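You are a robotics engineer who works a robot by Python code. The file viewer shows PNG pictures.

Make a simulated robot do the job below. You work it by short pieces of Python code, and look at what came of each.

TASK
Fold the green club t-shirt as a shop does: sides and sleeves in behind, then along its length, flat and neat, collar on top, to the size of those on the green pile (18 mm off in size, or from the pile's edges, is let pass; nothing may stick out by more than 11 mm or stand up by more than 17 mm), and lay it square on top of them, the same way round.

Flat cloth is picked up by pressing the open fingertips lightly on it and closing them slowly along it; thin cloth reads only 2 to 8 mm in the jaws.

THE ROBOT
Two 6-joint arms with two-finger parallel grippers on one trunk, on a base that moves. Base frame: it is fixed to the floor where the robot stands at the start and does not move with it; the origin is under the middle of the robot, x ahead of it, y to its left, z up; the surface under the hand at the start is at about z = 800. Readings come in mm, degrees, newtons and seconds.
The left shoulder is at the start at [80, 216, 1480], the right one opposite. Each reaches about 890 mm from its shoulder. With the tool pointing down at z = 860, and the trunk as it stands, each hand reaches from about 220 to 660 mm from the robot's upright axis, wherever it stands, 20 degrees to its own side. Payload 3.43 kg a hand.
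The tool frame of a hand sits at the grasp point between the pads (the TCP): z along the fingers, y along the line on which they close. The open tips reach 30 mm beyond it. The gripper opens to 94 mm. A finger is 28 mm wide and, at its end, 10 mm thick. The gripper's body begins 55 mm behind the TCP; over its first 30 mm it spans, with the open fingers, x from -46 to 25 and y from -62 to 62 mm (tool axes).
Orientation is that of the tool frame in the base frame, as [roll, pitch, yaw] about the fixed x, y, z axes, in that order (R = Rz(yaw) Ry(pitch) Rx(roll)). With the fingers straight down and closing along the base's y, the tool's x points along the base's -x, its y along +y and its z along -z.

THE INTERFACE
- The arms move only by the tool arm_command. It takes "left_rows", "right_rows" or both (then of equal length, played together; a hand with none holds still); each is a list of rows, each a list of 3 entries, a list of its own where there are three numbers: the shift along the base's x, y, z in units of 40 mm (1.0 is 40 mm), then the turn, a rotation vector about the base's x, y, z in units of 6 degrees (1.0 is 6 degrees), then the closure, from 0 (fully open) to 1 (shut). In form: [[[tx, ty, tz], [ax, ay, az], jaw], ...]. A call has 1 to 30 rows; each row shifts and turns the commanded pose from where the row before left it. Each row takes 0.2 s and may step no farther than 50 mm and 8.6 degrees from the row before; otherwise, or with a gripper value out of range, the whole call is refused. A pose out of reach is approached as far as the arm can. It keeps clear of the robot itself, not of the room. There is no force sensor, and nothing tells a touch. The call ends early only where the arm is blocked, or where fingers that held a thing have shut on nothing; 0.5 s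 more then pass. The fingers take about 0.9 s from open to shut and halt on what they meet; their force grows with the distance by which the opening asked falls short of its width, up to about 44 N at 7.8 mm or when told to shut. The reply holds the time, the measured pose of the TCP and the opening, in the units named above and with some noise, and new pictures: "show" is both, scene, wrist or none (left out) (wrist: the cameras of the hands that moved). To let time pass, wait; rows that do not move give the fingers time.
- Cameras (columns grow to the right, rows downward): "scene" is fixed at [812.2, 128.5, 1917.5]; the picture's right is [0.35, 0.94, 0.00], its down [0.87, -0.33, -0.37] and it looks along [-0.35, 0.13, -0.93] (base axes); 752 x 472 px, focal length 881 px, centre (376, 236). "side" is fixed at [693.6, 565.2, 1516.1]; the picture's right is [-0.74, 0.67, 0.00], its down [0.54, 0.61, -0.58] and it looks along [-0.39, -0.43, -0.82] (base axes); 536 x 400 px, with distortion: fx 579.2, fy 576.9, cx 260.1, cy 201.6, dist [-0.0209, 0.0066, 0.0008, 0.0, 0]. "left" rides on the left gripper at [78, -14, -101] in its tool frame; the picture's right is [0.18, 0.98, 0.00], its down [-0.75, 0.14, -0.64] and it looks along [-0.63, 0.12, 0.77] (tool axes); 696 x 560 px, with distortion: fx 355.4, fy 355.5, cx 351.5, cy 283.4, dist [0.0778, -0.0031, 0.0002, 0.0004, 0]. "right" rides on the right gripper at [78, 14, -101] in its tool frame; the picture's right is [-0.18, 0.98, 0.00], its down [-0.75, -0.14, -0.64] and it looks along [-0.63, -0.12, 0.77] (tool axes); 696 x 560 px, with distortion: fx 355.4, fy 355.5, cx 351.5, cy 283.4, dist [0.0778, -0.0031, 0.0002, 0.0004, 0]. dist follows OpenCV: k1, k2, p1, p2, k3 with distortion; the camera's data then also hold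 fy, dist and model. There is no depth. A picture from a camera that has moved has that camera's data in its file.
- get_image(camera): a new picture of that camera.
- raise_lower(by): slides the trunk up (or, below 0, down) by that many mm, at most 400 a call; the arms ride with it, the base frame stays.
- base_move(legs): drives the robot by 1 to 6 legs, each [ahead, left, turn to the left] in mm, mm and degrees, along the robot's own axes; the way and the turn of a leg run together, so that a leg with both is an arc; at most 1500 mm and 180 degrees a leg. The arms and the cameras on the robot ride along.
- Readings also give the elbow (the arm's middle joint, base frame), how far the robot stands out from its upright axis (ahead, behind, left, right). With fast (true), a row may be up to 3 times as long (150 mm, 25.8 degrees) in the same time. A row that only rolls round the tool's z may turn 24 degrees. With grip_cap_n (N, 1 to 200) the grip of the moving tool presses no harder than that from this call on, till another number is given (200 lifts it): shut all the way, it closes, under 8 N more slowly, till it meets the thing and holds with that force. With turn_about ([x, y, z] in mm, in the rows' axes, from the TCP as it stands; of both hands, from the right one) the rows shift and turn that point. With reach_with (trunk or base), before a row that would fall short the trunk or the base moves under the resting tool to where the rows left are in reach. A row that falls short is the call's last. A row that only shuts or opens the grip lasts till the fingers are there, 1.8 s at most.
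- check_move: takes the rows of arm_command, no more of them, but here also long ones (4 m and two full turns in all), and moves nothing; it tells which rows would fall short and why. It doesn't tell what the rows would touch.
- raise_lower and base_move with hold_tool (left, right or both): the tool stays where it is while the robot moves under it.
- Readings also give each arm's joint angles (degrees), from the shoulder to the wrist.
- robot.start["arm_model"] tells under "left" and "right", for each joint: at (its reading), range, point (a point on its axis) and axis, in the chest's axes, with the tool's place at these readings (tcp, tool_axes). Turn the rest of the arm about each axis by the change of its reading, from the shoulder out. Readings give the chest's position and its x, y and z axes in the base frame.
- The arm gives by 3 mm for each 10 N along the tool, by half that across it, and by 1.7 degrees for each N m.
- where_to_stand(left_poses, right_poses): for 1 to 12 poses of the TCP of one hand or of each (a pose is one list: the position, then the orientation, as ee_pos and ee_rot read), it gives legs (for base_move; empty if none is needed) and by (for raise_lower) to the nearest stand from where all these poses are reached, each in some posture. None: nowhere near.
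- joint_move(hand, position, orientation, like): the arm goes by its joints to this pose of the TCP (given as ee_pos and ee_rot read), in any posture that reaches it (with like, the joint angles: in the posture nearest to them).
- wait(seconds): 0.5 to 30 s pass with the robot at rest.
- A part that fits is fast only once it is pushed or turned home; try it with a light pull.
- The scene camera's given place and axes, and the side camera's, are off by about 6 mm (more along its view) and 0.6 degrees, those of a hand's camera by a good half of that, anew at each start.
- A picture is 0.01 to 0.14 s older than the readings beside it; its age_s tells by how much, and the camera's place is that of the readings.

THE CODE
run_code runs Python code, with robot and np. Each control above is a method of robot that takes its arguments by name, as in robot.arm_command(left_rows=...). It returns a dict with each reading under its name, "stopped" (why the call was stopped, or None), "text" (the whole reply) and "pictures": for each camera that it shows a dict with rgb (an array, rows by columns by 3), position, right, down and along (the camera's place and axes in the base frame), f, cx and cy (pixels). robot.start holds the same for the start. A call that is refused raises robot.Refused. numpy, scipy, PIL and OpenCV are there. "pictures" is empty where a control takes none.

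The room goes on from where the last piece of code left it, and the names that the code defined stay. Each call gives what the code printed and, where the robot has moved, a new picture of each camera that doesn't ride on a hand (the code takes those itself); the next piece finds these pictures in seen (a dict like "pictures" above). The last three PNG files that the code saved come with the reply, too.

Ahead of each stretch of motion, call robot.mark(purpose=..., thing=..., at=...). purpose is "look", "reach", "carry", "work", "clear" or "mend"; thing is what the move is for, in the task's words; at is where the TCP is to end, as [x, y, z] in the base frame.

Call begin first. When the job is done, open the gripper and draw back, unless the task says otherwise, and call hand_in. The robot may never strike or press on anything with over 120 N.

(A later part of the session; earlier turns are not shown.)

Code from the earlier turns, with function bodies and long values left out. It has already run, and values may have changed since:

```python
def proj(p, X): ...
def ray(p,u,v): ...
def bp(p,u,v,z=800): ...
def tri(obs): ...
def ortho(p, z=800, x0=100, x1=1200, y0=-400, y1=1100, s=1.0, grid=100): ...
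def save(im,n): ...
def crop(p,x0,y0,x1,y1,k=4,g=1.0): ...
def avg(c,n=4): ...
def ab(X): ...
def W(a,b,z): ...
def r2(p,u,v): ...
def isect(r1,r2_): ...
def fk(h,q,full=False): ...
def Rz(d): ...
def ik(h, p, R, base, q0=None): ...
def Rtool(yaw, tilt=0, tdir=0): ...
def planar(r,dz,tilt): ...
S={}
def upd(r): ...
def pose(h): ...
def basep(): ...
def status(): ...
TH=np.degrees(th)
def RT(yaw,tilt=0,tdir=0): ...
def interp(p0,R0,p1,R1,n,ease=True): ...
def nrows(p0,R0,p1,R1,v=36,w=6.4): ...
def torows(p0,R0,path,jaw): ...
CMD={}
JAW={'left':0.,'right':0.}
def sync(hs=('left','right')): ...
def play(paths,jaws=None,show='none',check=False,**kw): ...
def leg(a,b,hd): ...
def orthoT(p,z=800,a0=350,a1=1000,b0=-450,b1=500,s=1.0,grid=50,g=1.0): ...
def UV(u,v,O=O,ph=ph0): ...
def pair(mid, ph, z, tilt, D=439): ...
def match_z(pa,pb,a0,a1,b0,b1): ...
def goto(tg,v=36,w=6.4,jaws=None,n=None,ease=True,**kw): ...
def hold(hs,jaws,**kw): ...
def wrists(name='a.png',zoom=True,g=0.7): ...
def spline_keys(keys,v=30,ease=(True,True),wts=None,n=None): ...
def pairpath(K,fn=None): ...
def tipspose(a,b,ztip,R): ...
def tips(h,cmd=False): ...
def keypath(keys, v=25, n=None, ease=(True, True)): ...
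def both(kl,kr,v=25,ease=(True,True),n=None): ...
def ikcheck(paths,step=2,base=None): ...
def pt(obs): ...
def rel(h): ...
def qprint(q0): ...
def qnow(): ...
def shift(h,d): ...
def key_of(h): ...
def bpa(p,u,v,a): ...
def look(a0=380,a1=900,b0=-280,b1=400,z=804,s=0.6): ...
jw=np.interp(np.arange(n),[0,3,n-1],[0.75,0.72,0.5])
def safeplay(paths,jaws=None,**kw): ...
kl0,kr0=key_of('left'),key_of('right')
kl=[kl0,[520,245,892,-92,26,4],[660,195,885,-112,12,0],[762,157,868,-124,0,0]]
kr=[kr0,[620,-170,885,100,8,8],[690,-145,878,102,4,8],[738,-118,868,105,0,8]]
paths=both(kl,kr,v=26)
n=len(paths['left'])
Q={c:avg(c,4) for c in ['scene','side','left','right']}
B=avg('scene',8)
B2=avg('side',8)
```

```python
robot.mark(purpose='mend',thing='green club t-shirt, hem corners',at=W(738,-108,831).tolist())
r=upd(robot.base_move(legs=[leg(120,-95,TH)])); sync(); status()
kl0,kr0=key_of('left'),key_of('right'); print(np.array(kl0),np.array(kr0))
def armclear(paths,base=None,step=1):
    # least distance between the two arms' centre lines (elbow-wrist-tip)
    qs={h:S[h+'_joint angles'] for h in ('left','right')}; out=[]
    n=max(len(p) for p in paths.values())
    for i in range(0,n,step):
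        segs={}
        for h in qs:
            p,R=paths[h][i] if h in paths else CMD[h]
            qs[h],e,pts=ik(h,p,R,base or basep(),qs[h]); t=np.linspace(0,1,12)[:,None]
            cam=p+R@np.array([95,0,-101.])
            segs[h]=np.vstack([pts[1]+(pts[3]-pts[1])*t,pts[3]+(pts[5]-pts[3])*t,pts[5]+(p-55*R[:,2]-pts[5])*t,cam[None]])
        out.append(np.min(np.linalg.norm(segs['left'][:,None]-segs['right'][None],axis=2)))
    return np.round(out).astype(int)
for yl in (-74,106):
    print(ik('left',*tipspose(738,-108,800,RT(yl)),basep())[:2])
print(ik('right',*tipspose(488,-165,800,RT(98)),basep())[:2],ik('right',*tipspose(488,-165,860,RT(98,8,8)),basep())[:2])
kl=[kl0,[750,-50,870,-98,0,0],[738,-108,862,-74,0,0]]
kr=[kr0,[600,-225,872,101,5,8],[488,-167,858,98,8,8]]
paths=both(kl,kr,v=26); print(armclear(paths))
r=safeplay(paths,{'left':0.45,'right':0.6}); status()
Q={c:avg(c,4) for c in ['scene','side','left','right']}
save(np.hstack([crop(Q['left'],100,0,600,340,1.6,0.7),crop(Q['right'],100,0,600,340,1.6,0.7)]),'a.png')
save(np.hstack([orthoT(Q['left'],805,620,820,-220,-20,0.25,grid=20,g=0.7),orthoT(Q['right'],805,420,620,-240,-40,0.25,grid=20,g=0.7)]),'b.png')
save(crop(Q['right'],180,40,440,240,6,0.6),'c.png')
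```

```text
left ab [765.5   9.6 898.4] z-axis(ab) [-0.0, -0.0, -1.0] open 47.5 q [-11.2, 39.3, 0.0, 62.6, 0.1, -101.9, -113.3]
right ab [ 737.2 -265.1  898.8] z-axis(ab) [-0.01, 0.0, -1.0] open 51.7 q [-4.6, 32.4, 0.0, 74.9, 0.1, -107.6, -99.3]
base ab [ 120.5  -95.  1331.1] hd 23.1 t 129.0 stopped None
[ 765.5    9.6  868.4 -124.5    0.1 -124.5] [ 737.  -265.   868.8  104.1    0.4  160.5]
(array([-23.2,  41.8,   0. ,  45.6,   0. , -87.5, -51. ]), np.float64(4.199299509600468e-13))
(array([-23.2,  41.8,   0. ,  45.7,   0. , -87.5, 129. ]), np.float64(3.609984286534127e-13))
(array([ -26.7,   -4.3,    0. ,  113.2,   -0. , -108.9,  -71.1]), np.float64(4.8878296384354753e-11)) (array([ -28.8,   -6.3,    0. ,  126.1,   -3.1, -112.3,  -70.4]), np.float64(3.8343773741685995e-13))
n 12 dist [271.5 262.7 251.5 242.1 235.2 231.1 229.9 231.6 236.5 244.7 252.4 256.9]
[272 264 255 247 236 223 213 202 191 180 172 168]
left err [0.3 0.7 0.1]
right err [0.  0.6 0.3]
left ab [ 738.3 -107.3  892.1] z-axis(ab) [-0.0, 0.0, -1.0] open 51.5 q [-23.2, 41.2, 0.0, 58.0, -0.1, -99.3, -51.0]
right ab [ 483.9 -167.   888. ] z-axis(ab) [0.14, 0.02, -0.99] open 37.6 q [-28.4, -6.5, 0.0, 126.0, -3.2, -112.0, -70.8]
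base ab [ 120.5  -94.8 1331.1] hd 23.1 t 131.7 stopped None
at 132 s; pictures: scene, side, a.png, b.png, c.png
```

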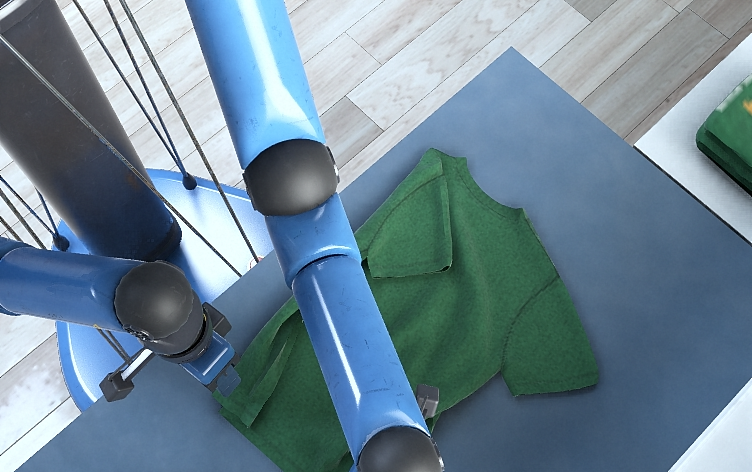

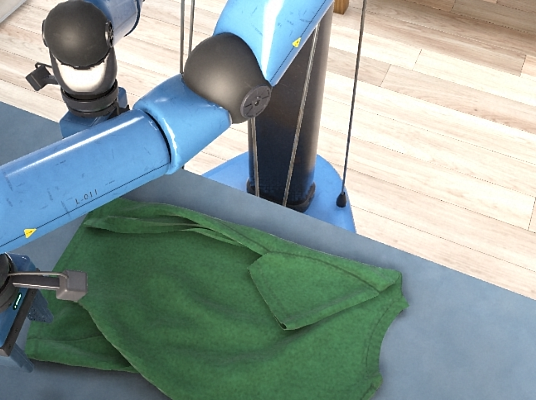

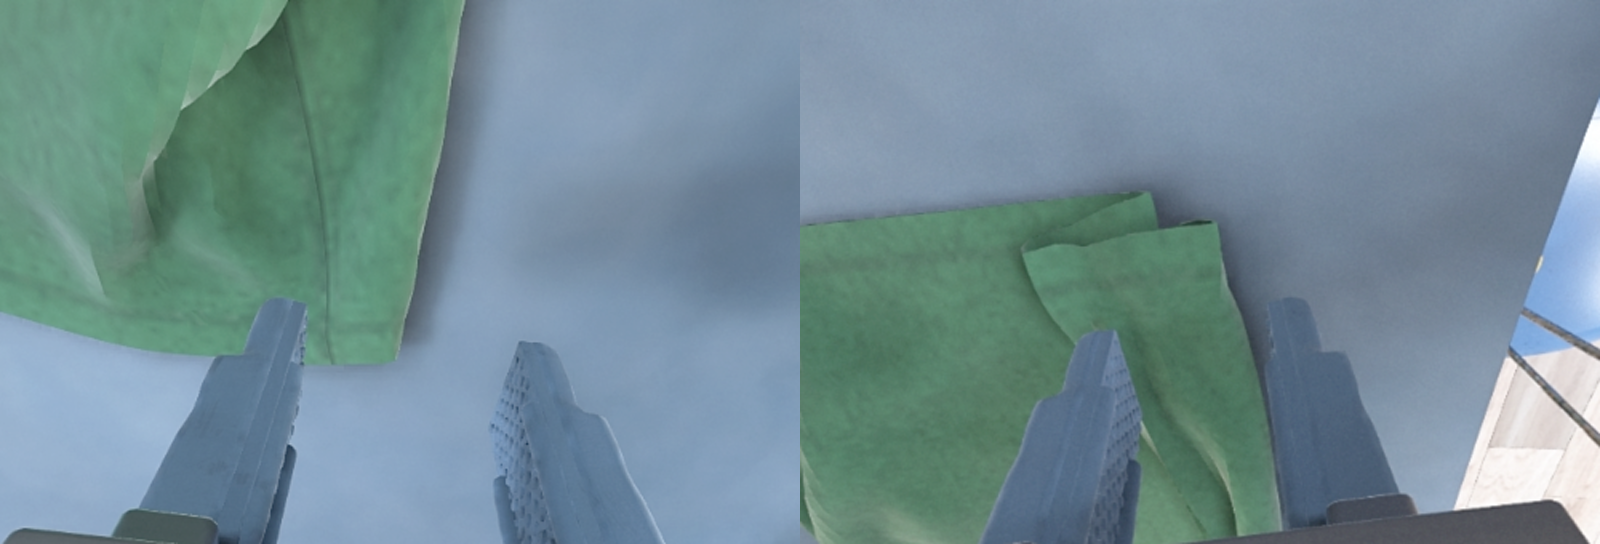

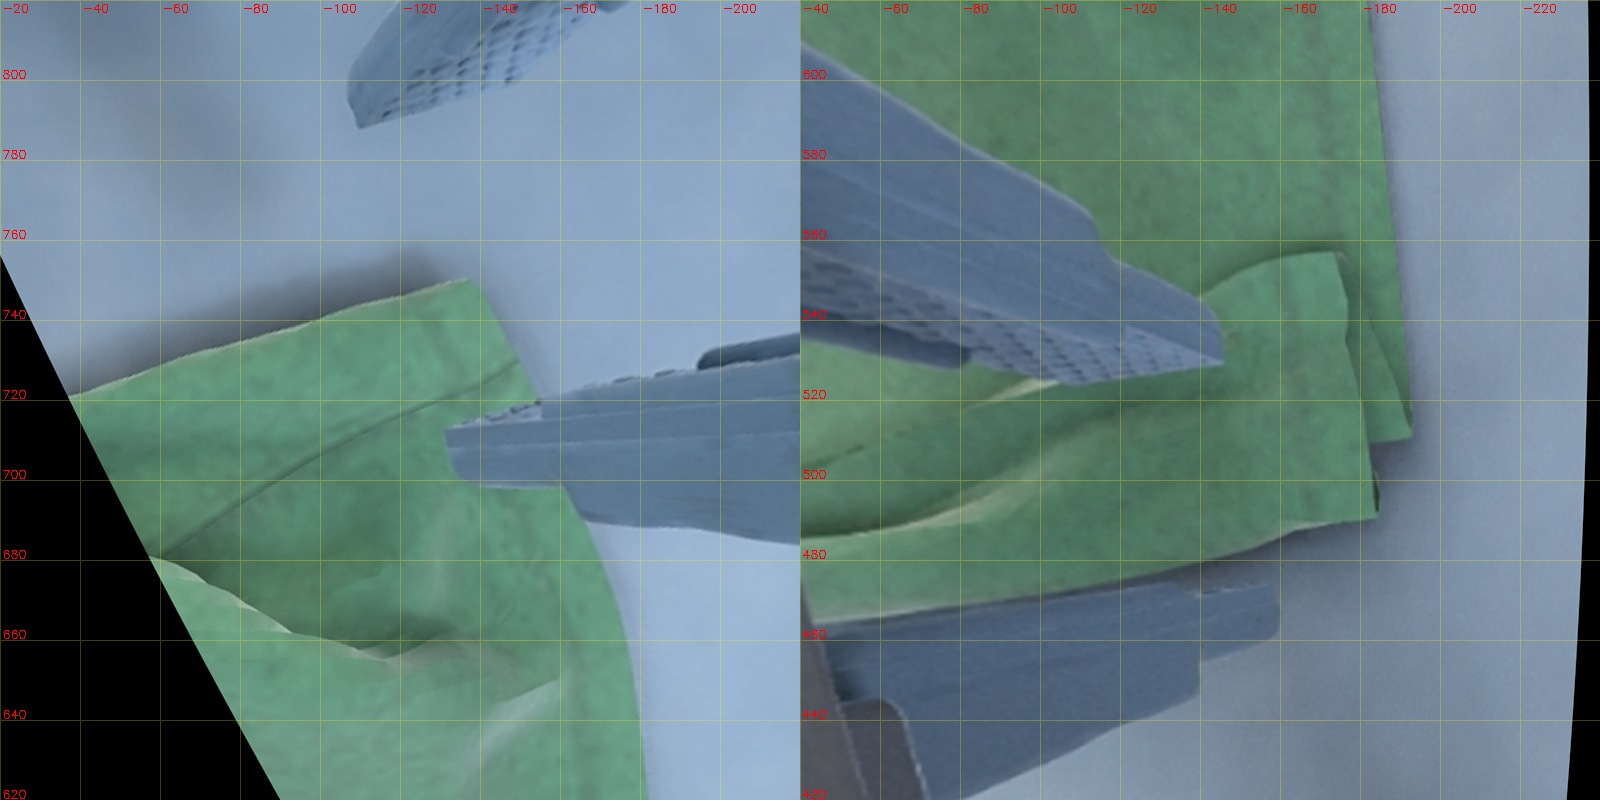

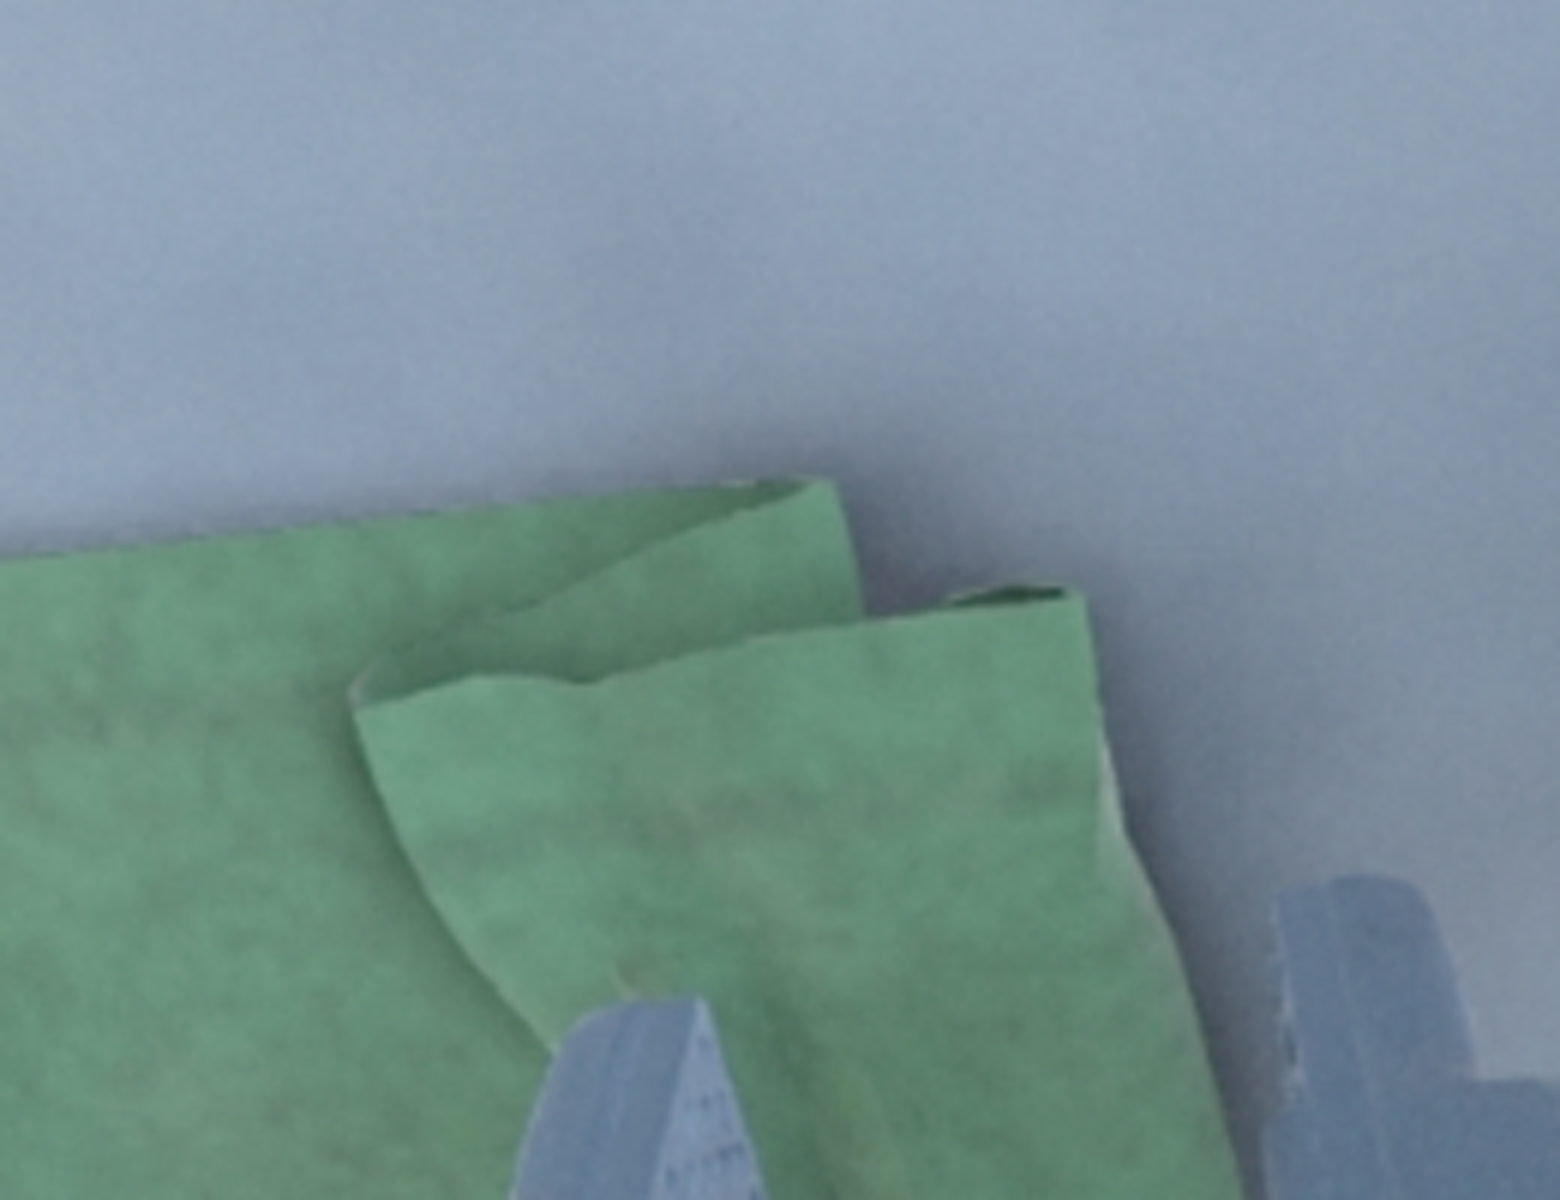

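```python
tg={'left':tipspose(741,-110,800,RT(-73,-3,17)),'right':tipspose(488.5,-163,801,RT(102,6,12))}
goto(tg,v=14); status()
a=wrists('b.png')
hold(['left','right'],{'left':[0.6,0.75,0.88,1,1],'right':[0.7,0.8,0.9,1,1]}); status()
Q=wrists('a.png')
```

```text
left err [0.1 1.1 1.4]
right err [0.  0.9 2.2]
left ab [ 742.6 -108.5  831.4] z-axis(ab) [-0.05, -0.02, -1.0] open 51.3 q [-22.4, 46.2, 0.0, 37.6, 2.0, -86.1, -50.8]
right ab [ 485.5 -162.8  833. ] z-axis(ab) [0.1, 0.02, -0.99] open 37.6 q [-28.0, -7.6, 0.0, 116.9, -1.5, -103.5, -74.4]
base ab [ 120.5  -94.8 1331.3] hd 23.1 t 133.2 stopped None
left err [-0.2  0.6  1.9]
right err [-0.3  1.1  1.3]
left ab [ 742.3 -108.9  831.9] z-axis(ab) [-0.05, -0.01, -1.0] open 3.0 q [-22.5, 46.2, 0.0, 37.7, 1.9, -86.3, -50.8]
right ab [ 485.1 -162.5  832.1] z-axis(ab) [0.1, 0.02, -0.99] open 2.7 q [-28.2, -7.8, 0.0, 116.9, -1.8, -103.2, -74.2]
base ab [ 120.5  -94.7 1331.1] hd 23.1 t 144.5 stopped None
at 147 s; pictures: scene, side, b.png, a.png
```

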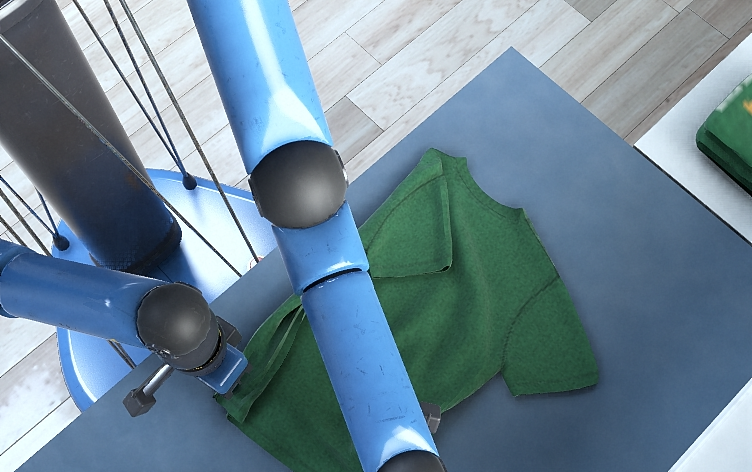

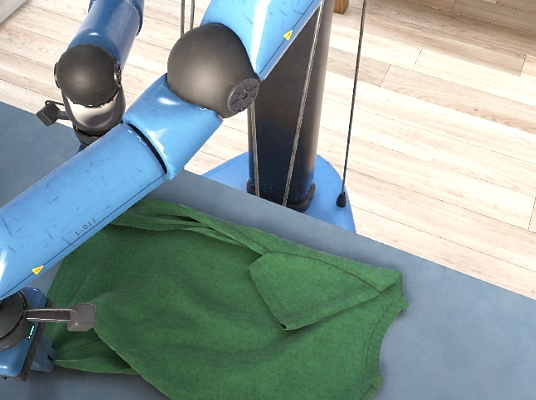

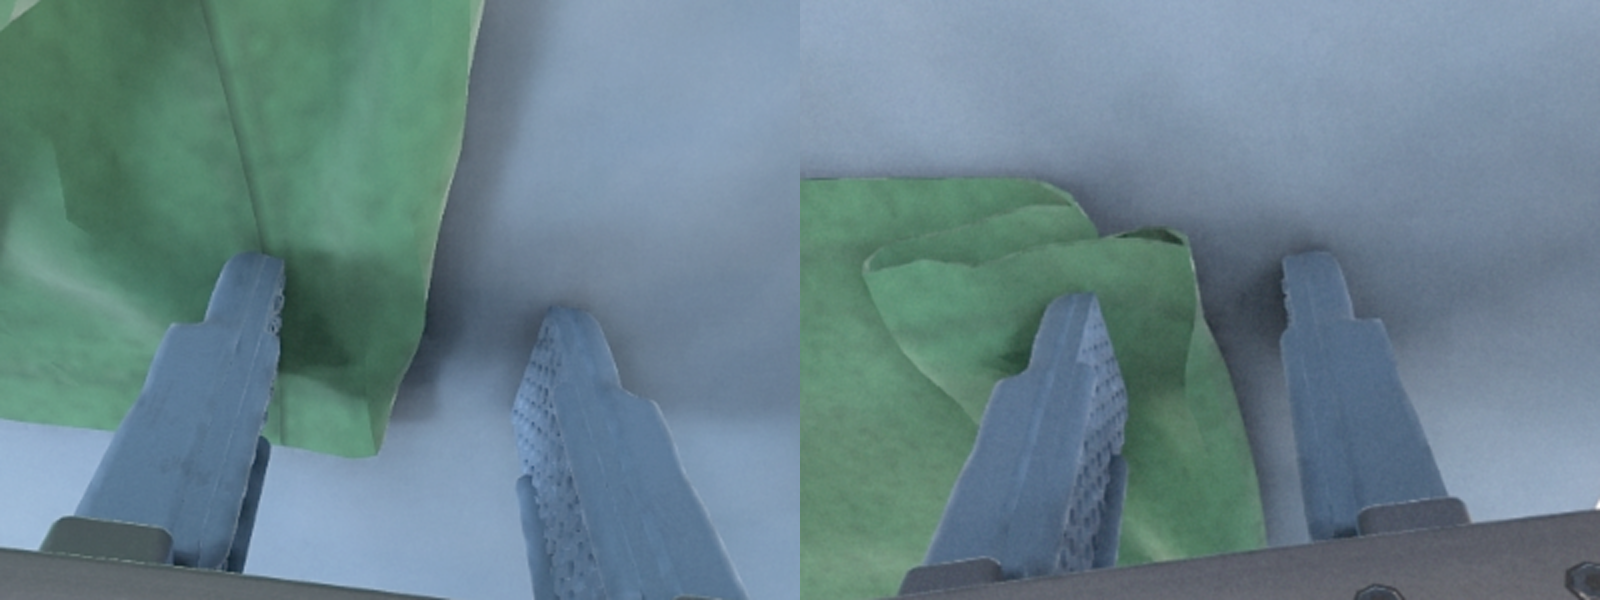

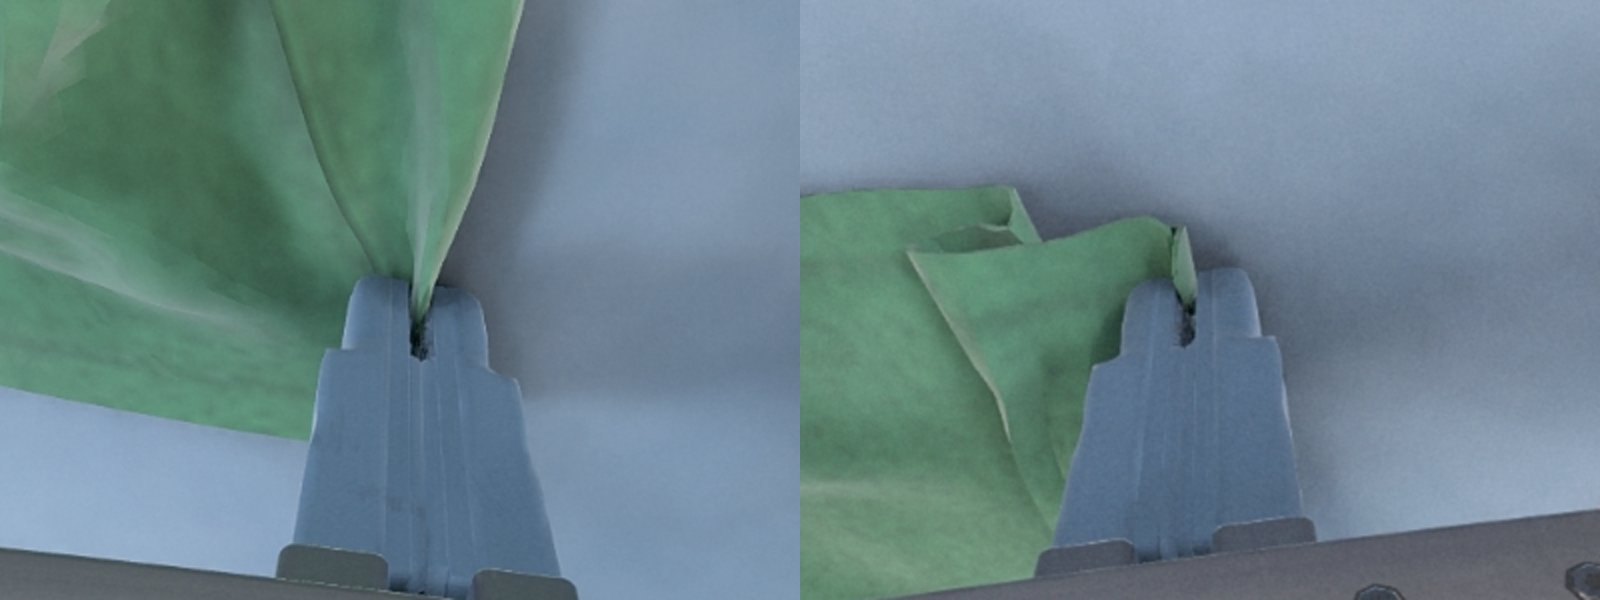

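```python
kl=[[741,-110,800,-73,-3,17],[745,-122,845,-77,0,12],[750,-170,890,-85,3,5]]
kr=[[488.5,-163,801,102,6,12],[460,-168,845,99,11,9],[428,-196,890,95,17,5]]
paths=both(kl,kr,v=14); print(armclear(paths))
r=safeplay(paths); status(); print(tips('left'),tips('right'))
Q=look(a0=360,b0=-300)
```

```text
n 11 dist [260.9 266.6 274.5 282.1 289.4 296.5 303.3 310.  316.5 320.9 323. ]
[176 177 178 181 184 187 191 195 200 203 205]
left err [-0.7  0.1  0.5]
right err [0.1 1.  0.2]
left ab [ 747.7 -170.   920.5] z-axis(ab) [0.05, 0.0, -1.0] open 2.9 q [-28.7, 47.6, 0.0, 51.0, -1.5, -96.2, -56.7]
right ab [ 419.3 -195.8  918.9] z-axis(ab) [0.29, 0.03, -0.96] open 2.7 q [-33.9, -21.2, 0.0, 142.9, -8.3, -106.7, -64.5]
base ab [ 120.5  -94.7 1331.1] hd 23.1 t 153.6 stopped None
[ 749.2 -170.   890.5] [ 427.9 -195.   890.2]
at 154 s; pictures: scene, side, a.png, b.png, c.png
```

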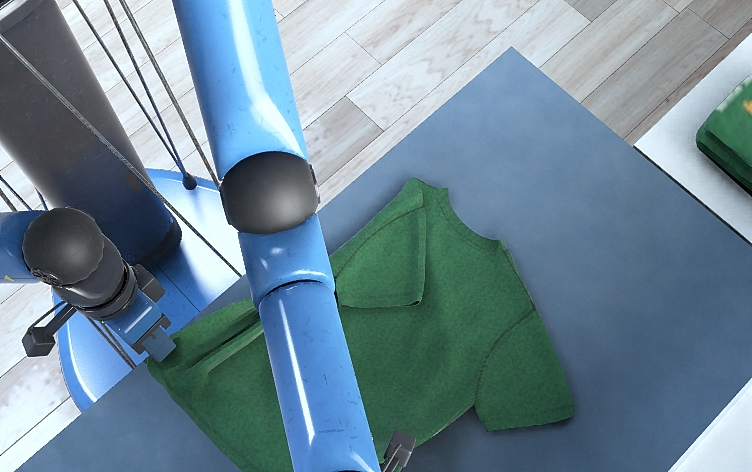

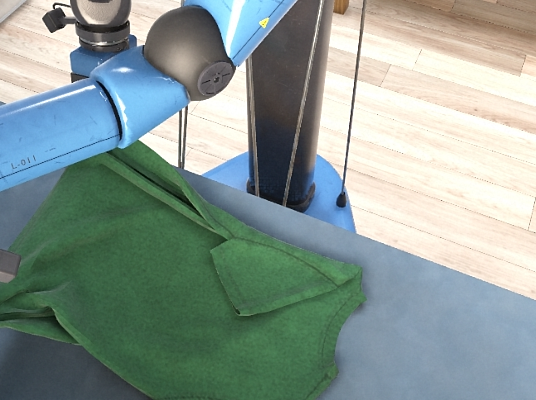

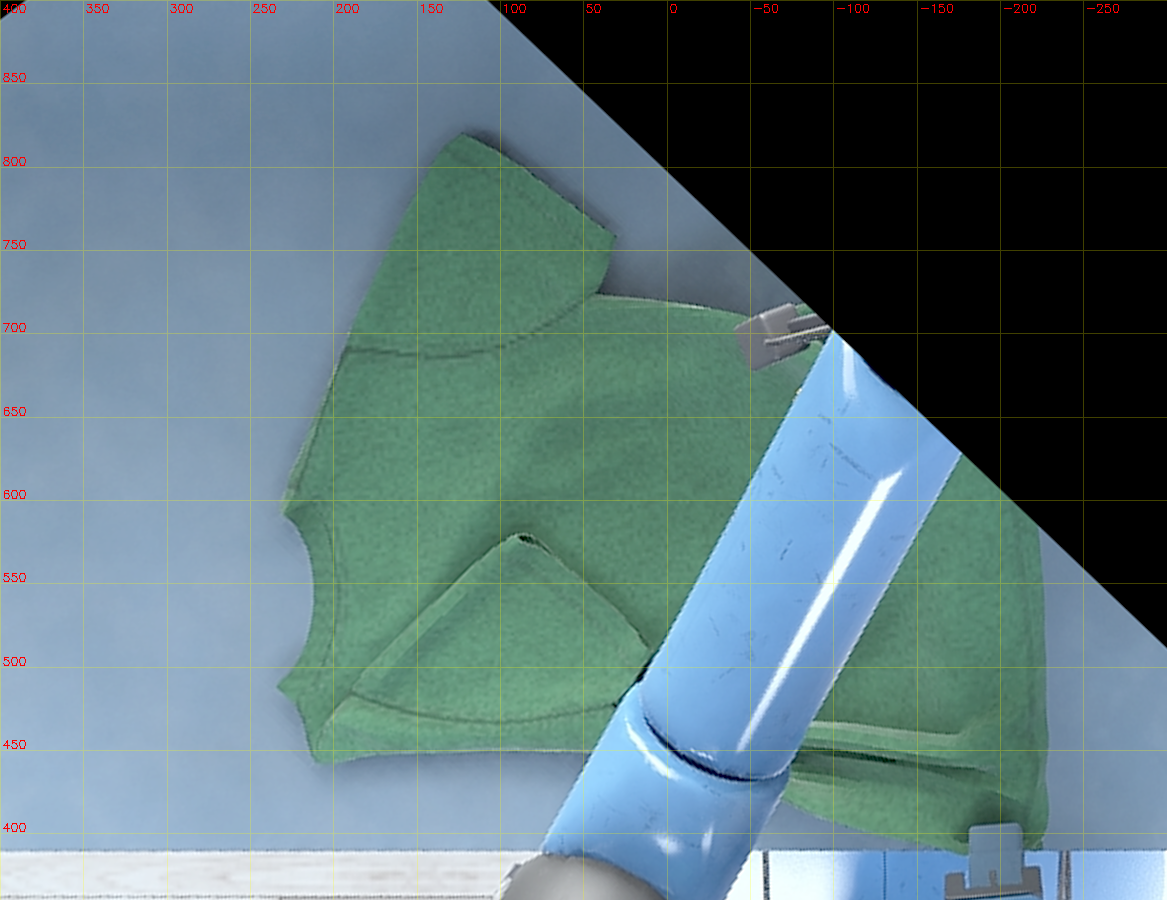

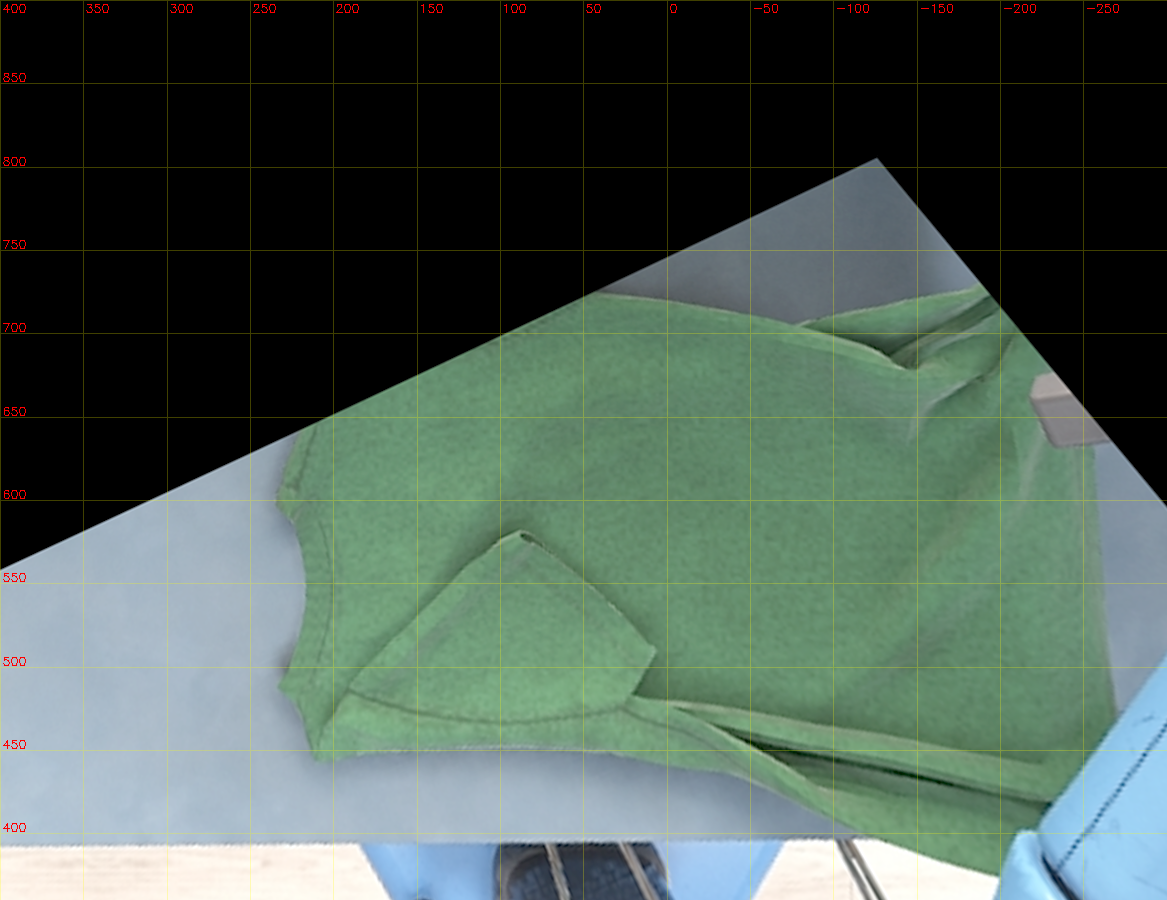

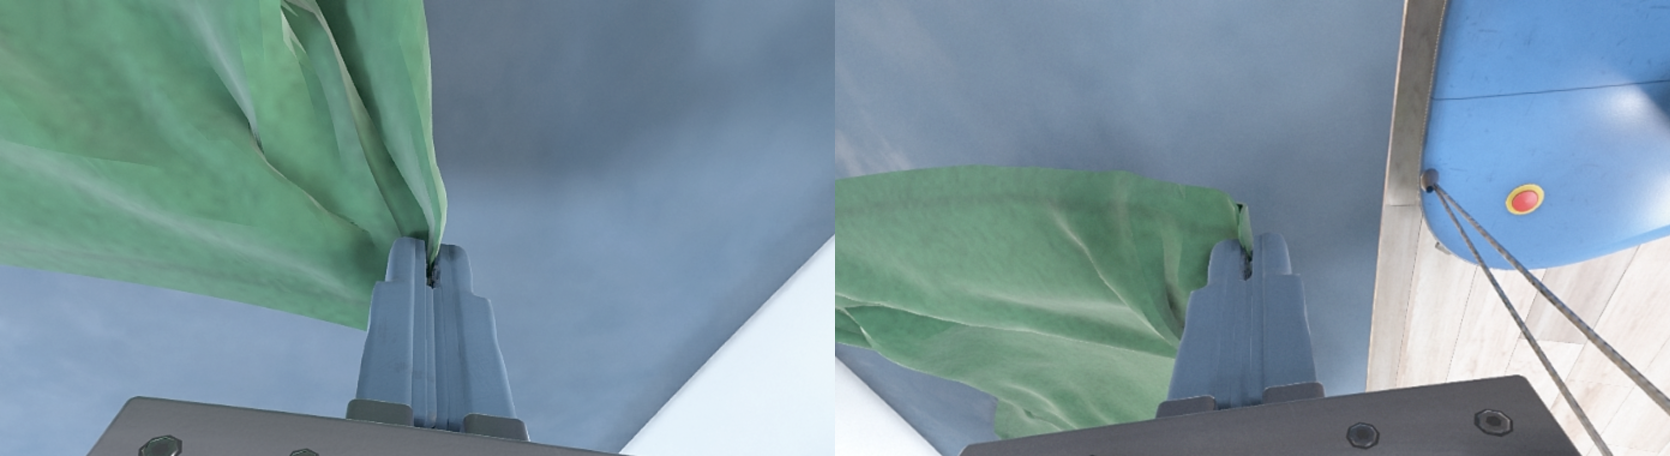

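```python
save(crop(Q['right'],0,100,400,400,4,0.6),'a.png'); save(crop(Q['side'],0,120,400,400,4,0.6),'b.png')
```

```text
at 154 s; pictures: a.png, b.png
```

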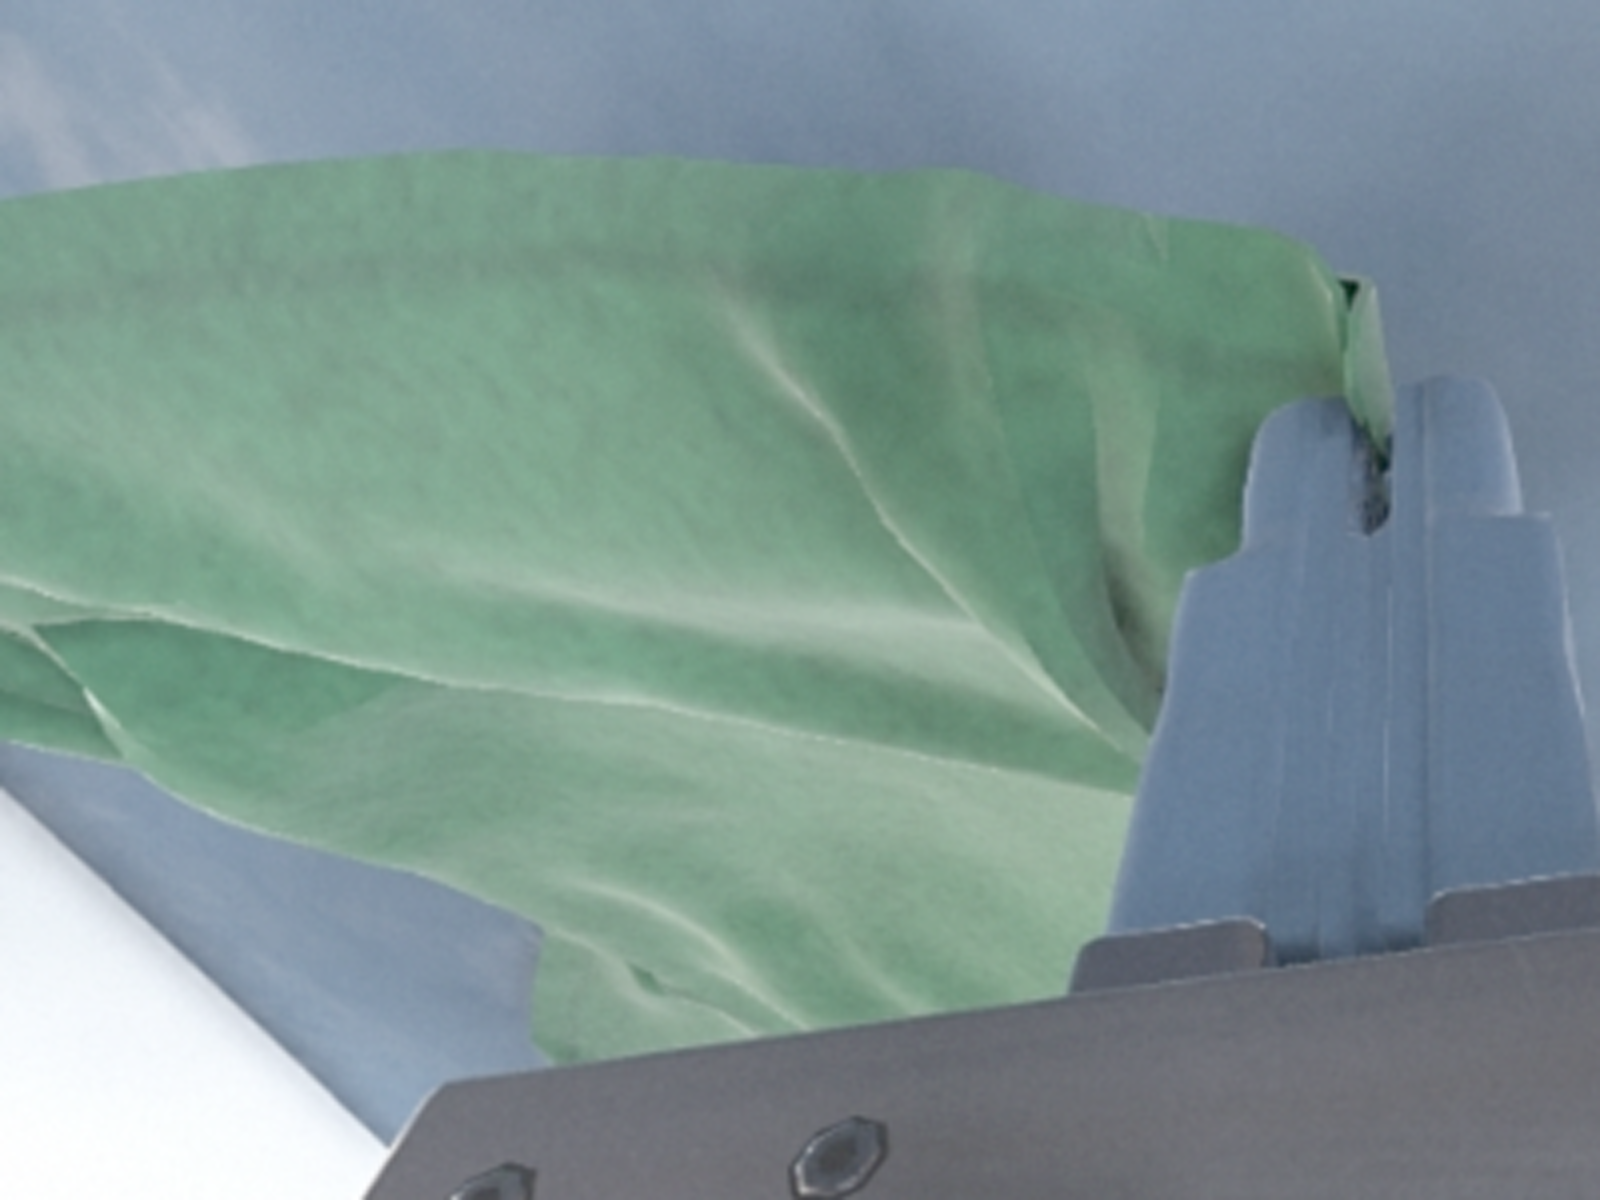

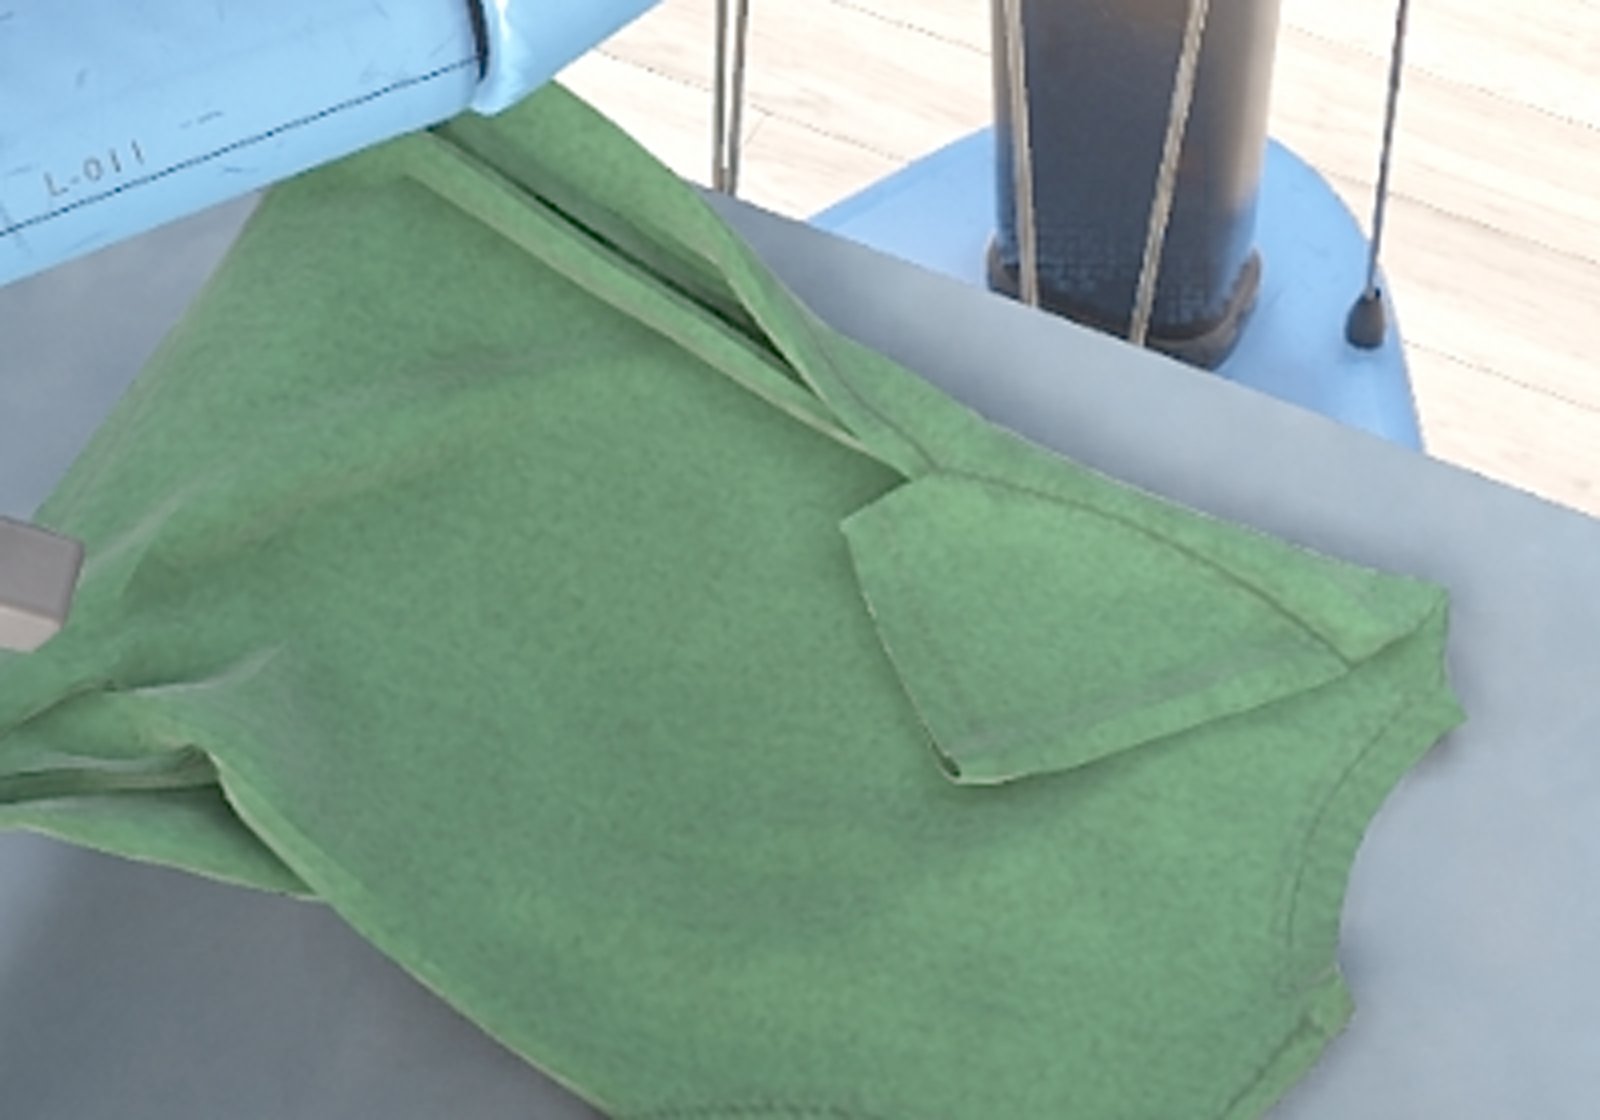

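```python
kl=[kl[-1],[765,-168,850,-85,9,-10],[768,-166,812,-85,12,-15]]
kr=[kr[-1],[420,-195,850,95,10,5],[418,-193,812,95,4,5]]
paths=both(kl,kr,v=14)
r=safeplay(paths); status(); print(tips('left'),tips('right'))
Q=look(a0=360,b0=-300)
```

```text
n 9 dist [326.  331.6 338.5 343.7 346.7 348.9 350.4 351.  351. ]
left err [-0.8 -0.1  0.2]
right err [1.1 1.5 0.3]
left ab [ 761.2 -164.4  841.5] z-axis(ab) [0.2, -0.05, -0.98] open 2.9 q [-28.0, 42.8, 0.0, 45.3, -2.5, -76.5, -57.0]
right ab [ 417.  -191.6  842.2] z-axis(ab) [0.07, 0.01, -1.0] open 2.7 q [-29.8, -18.3, 0.0, 127.8, -1.8, -105.8, -65.5]
base ab [ 120.5  -94.7 1331.1] hd 23.1 t 156.1 stopped None
[ 767.  -166.1  812.1] [ 419.1 -191.5  812.3]
at 156 s; pictures: scene, side, a.png, b.png, c.png
```

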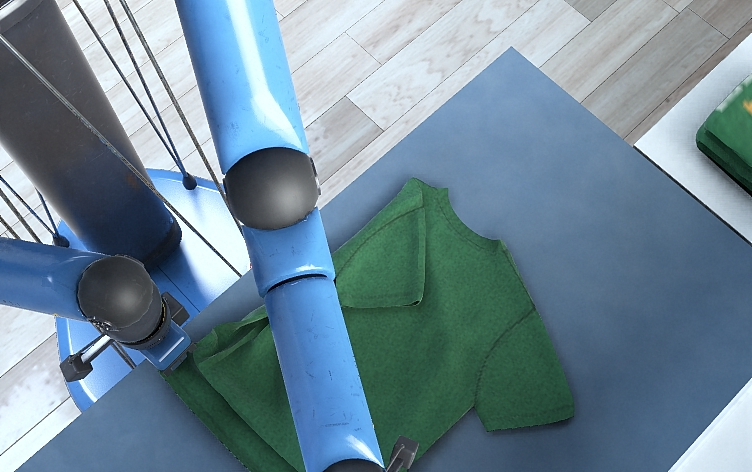

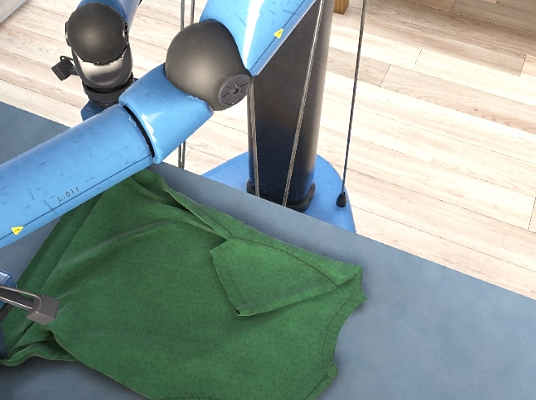

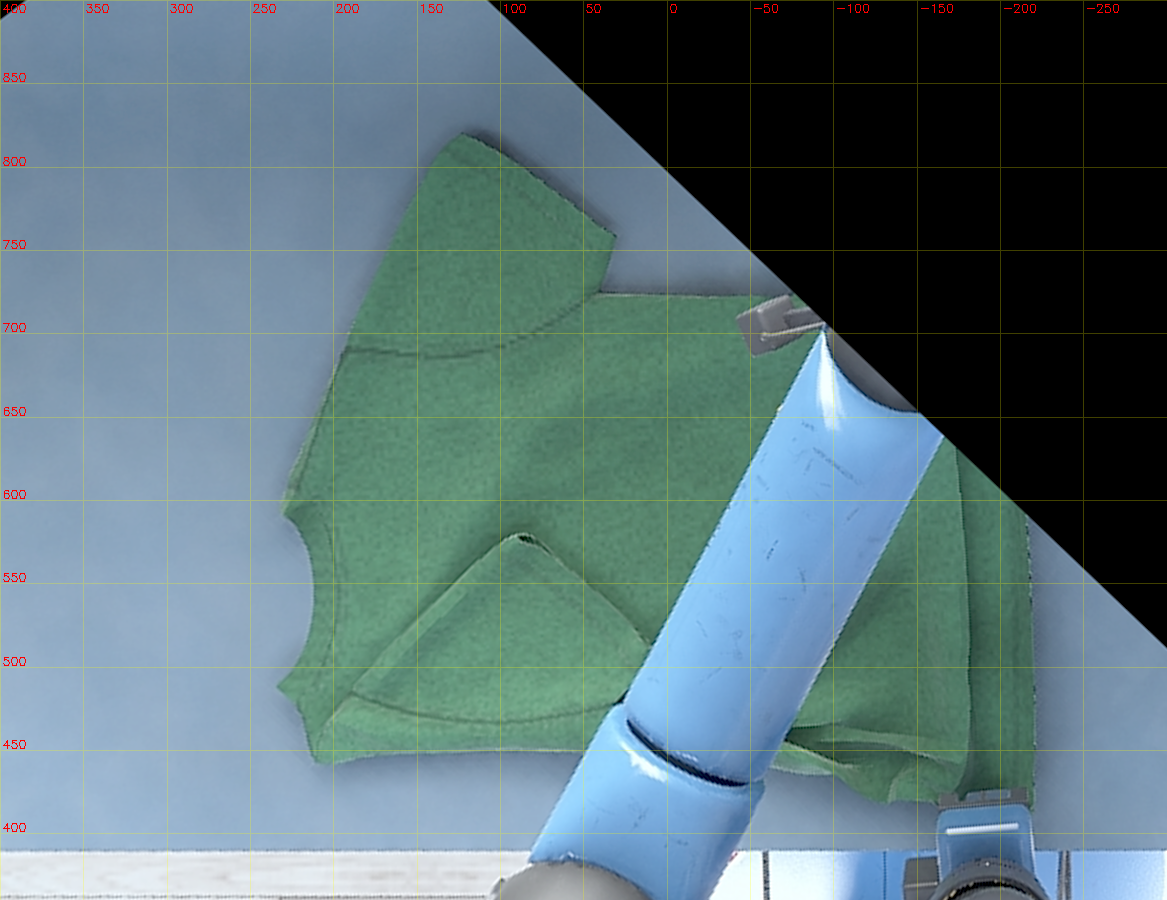

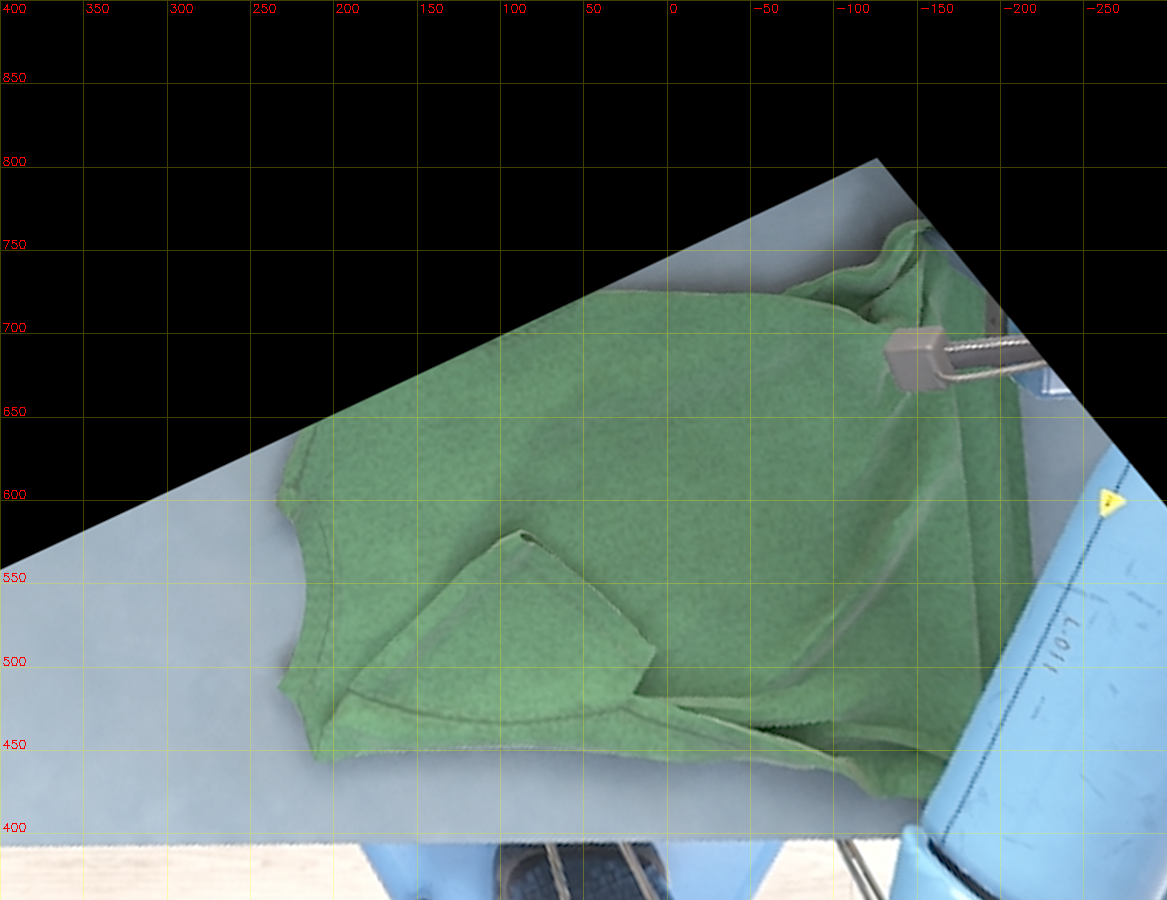

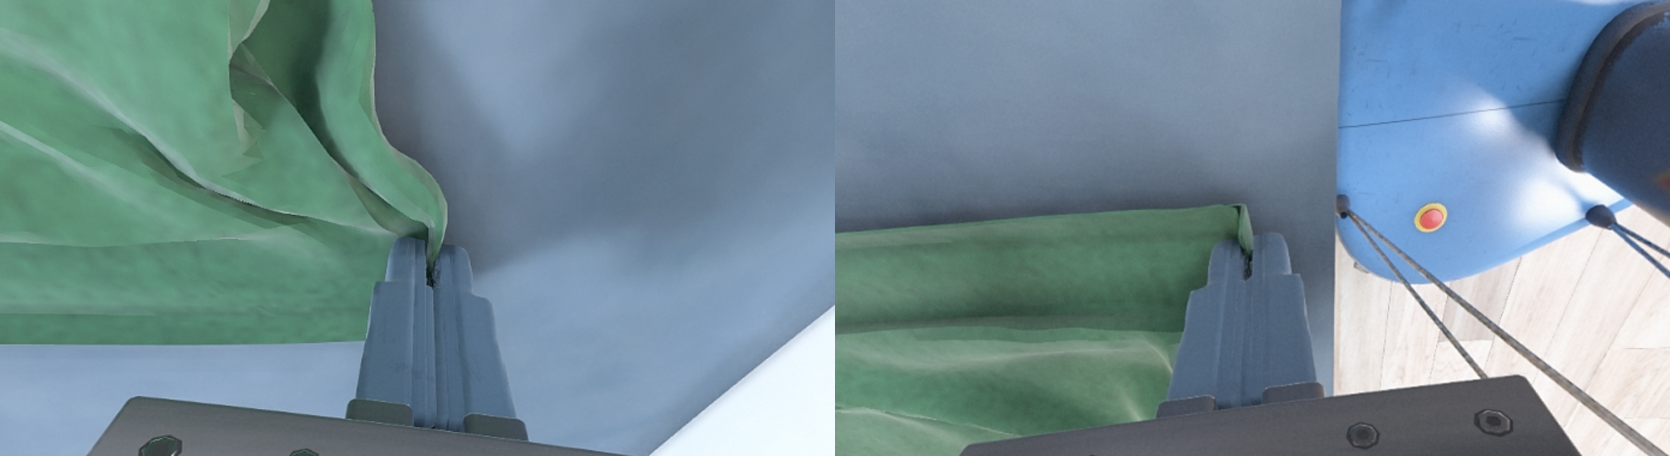

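```python
kl=[kl[-1],[764,-195,816,-86,16,-22],[760,-232,813,-87,19,-28]]
kr=[kr[-1],[424,-222,816,94,4,5],[432,-250,813,93,4,5]]
paths=both(kl,kr,v=12)
r=safeplay(paths); status(); print(tips('left'),tips('right'))
Q=look(a0=360,b0=-300)
```

```text
n 8 dist [349.9 347.6 344.1 340.5 336.7 332.8 329.9 328.5]
left err [-0.6  0.3  0.6]
right err [-0.3  1.   0.4]
left ab [ 750.8 -227.1  842. ] z-axis(ab) [0.29, -0.15, -0.95] open 2.9 q [-33.1, 42.2, 0.0, 45.3, -2.0, -68.6, -53.7]
right ab [ 429.7 -249.1  843.3] z-axis(ab) [0.07, 0.01, -1.0] open 2.7 q [-15.2, -20.1, 0.0, 129.3, -0.7, -105.2, -78.2]
base ab [ 120.5  -94.7 1331.1] hd 23.1 t 158.6 stopped None
[ 759.5 -231.5  813.6] [ 431.8 -248.9  813.4]
at 159 s; pictures: scene, side, a.png, b.png, c.png
```

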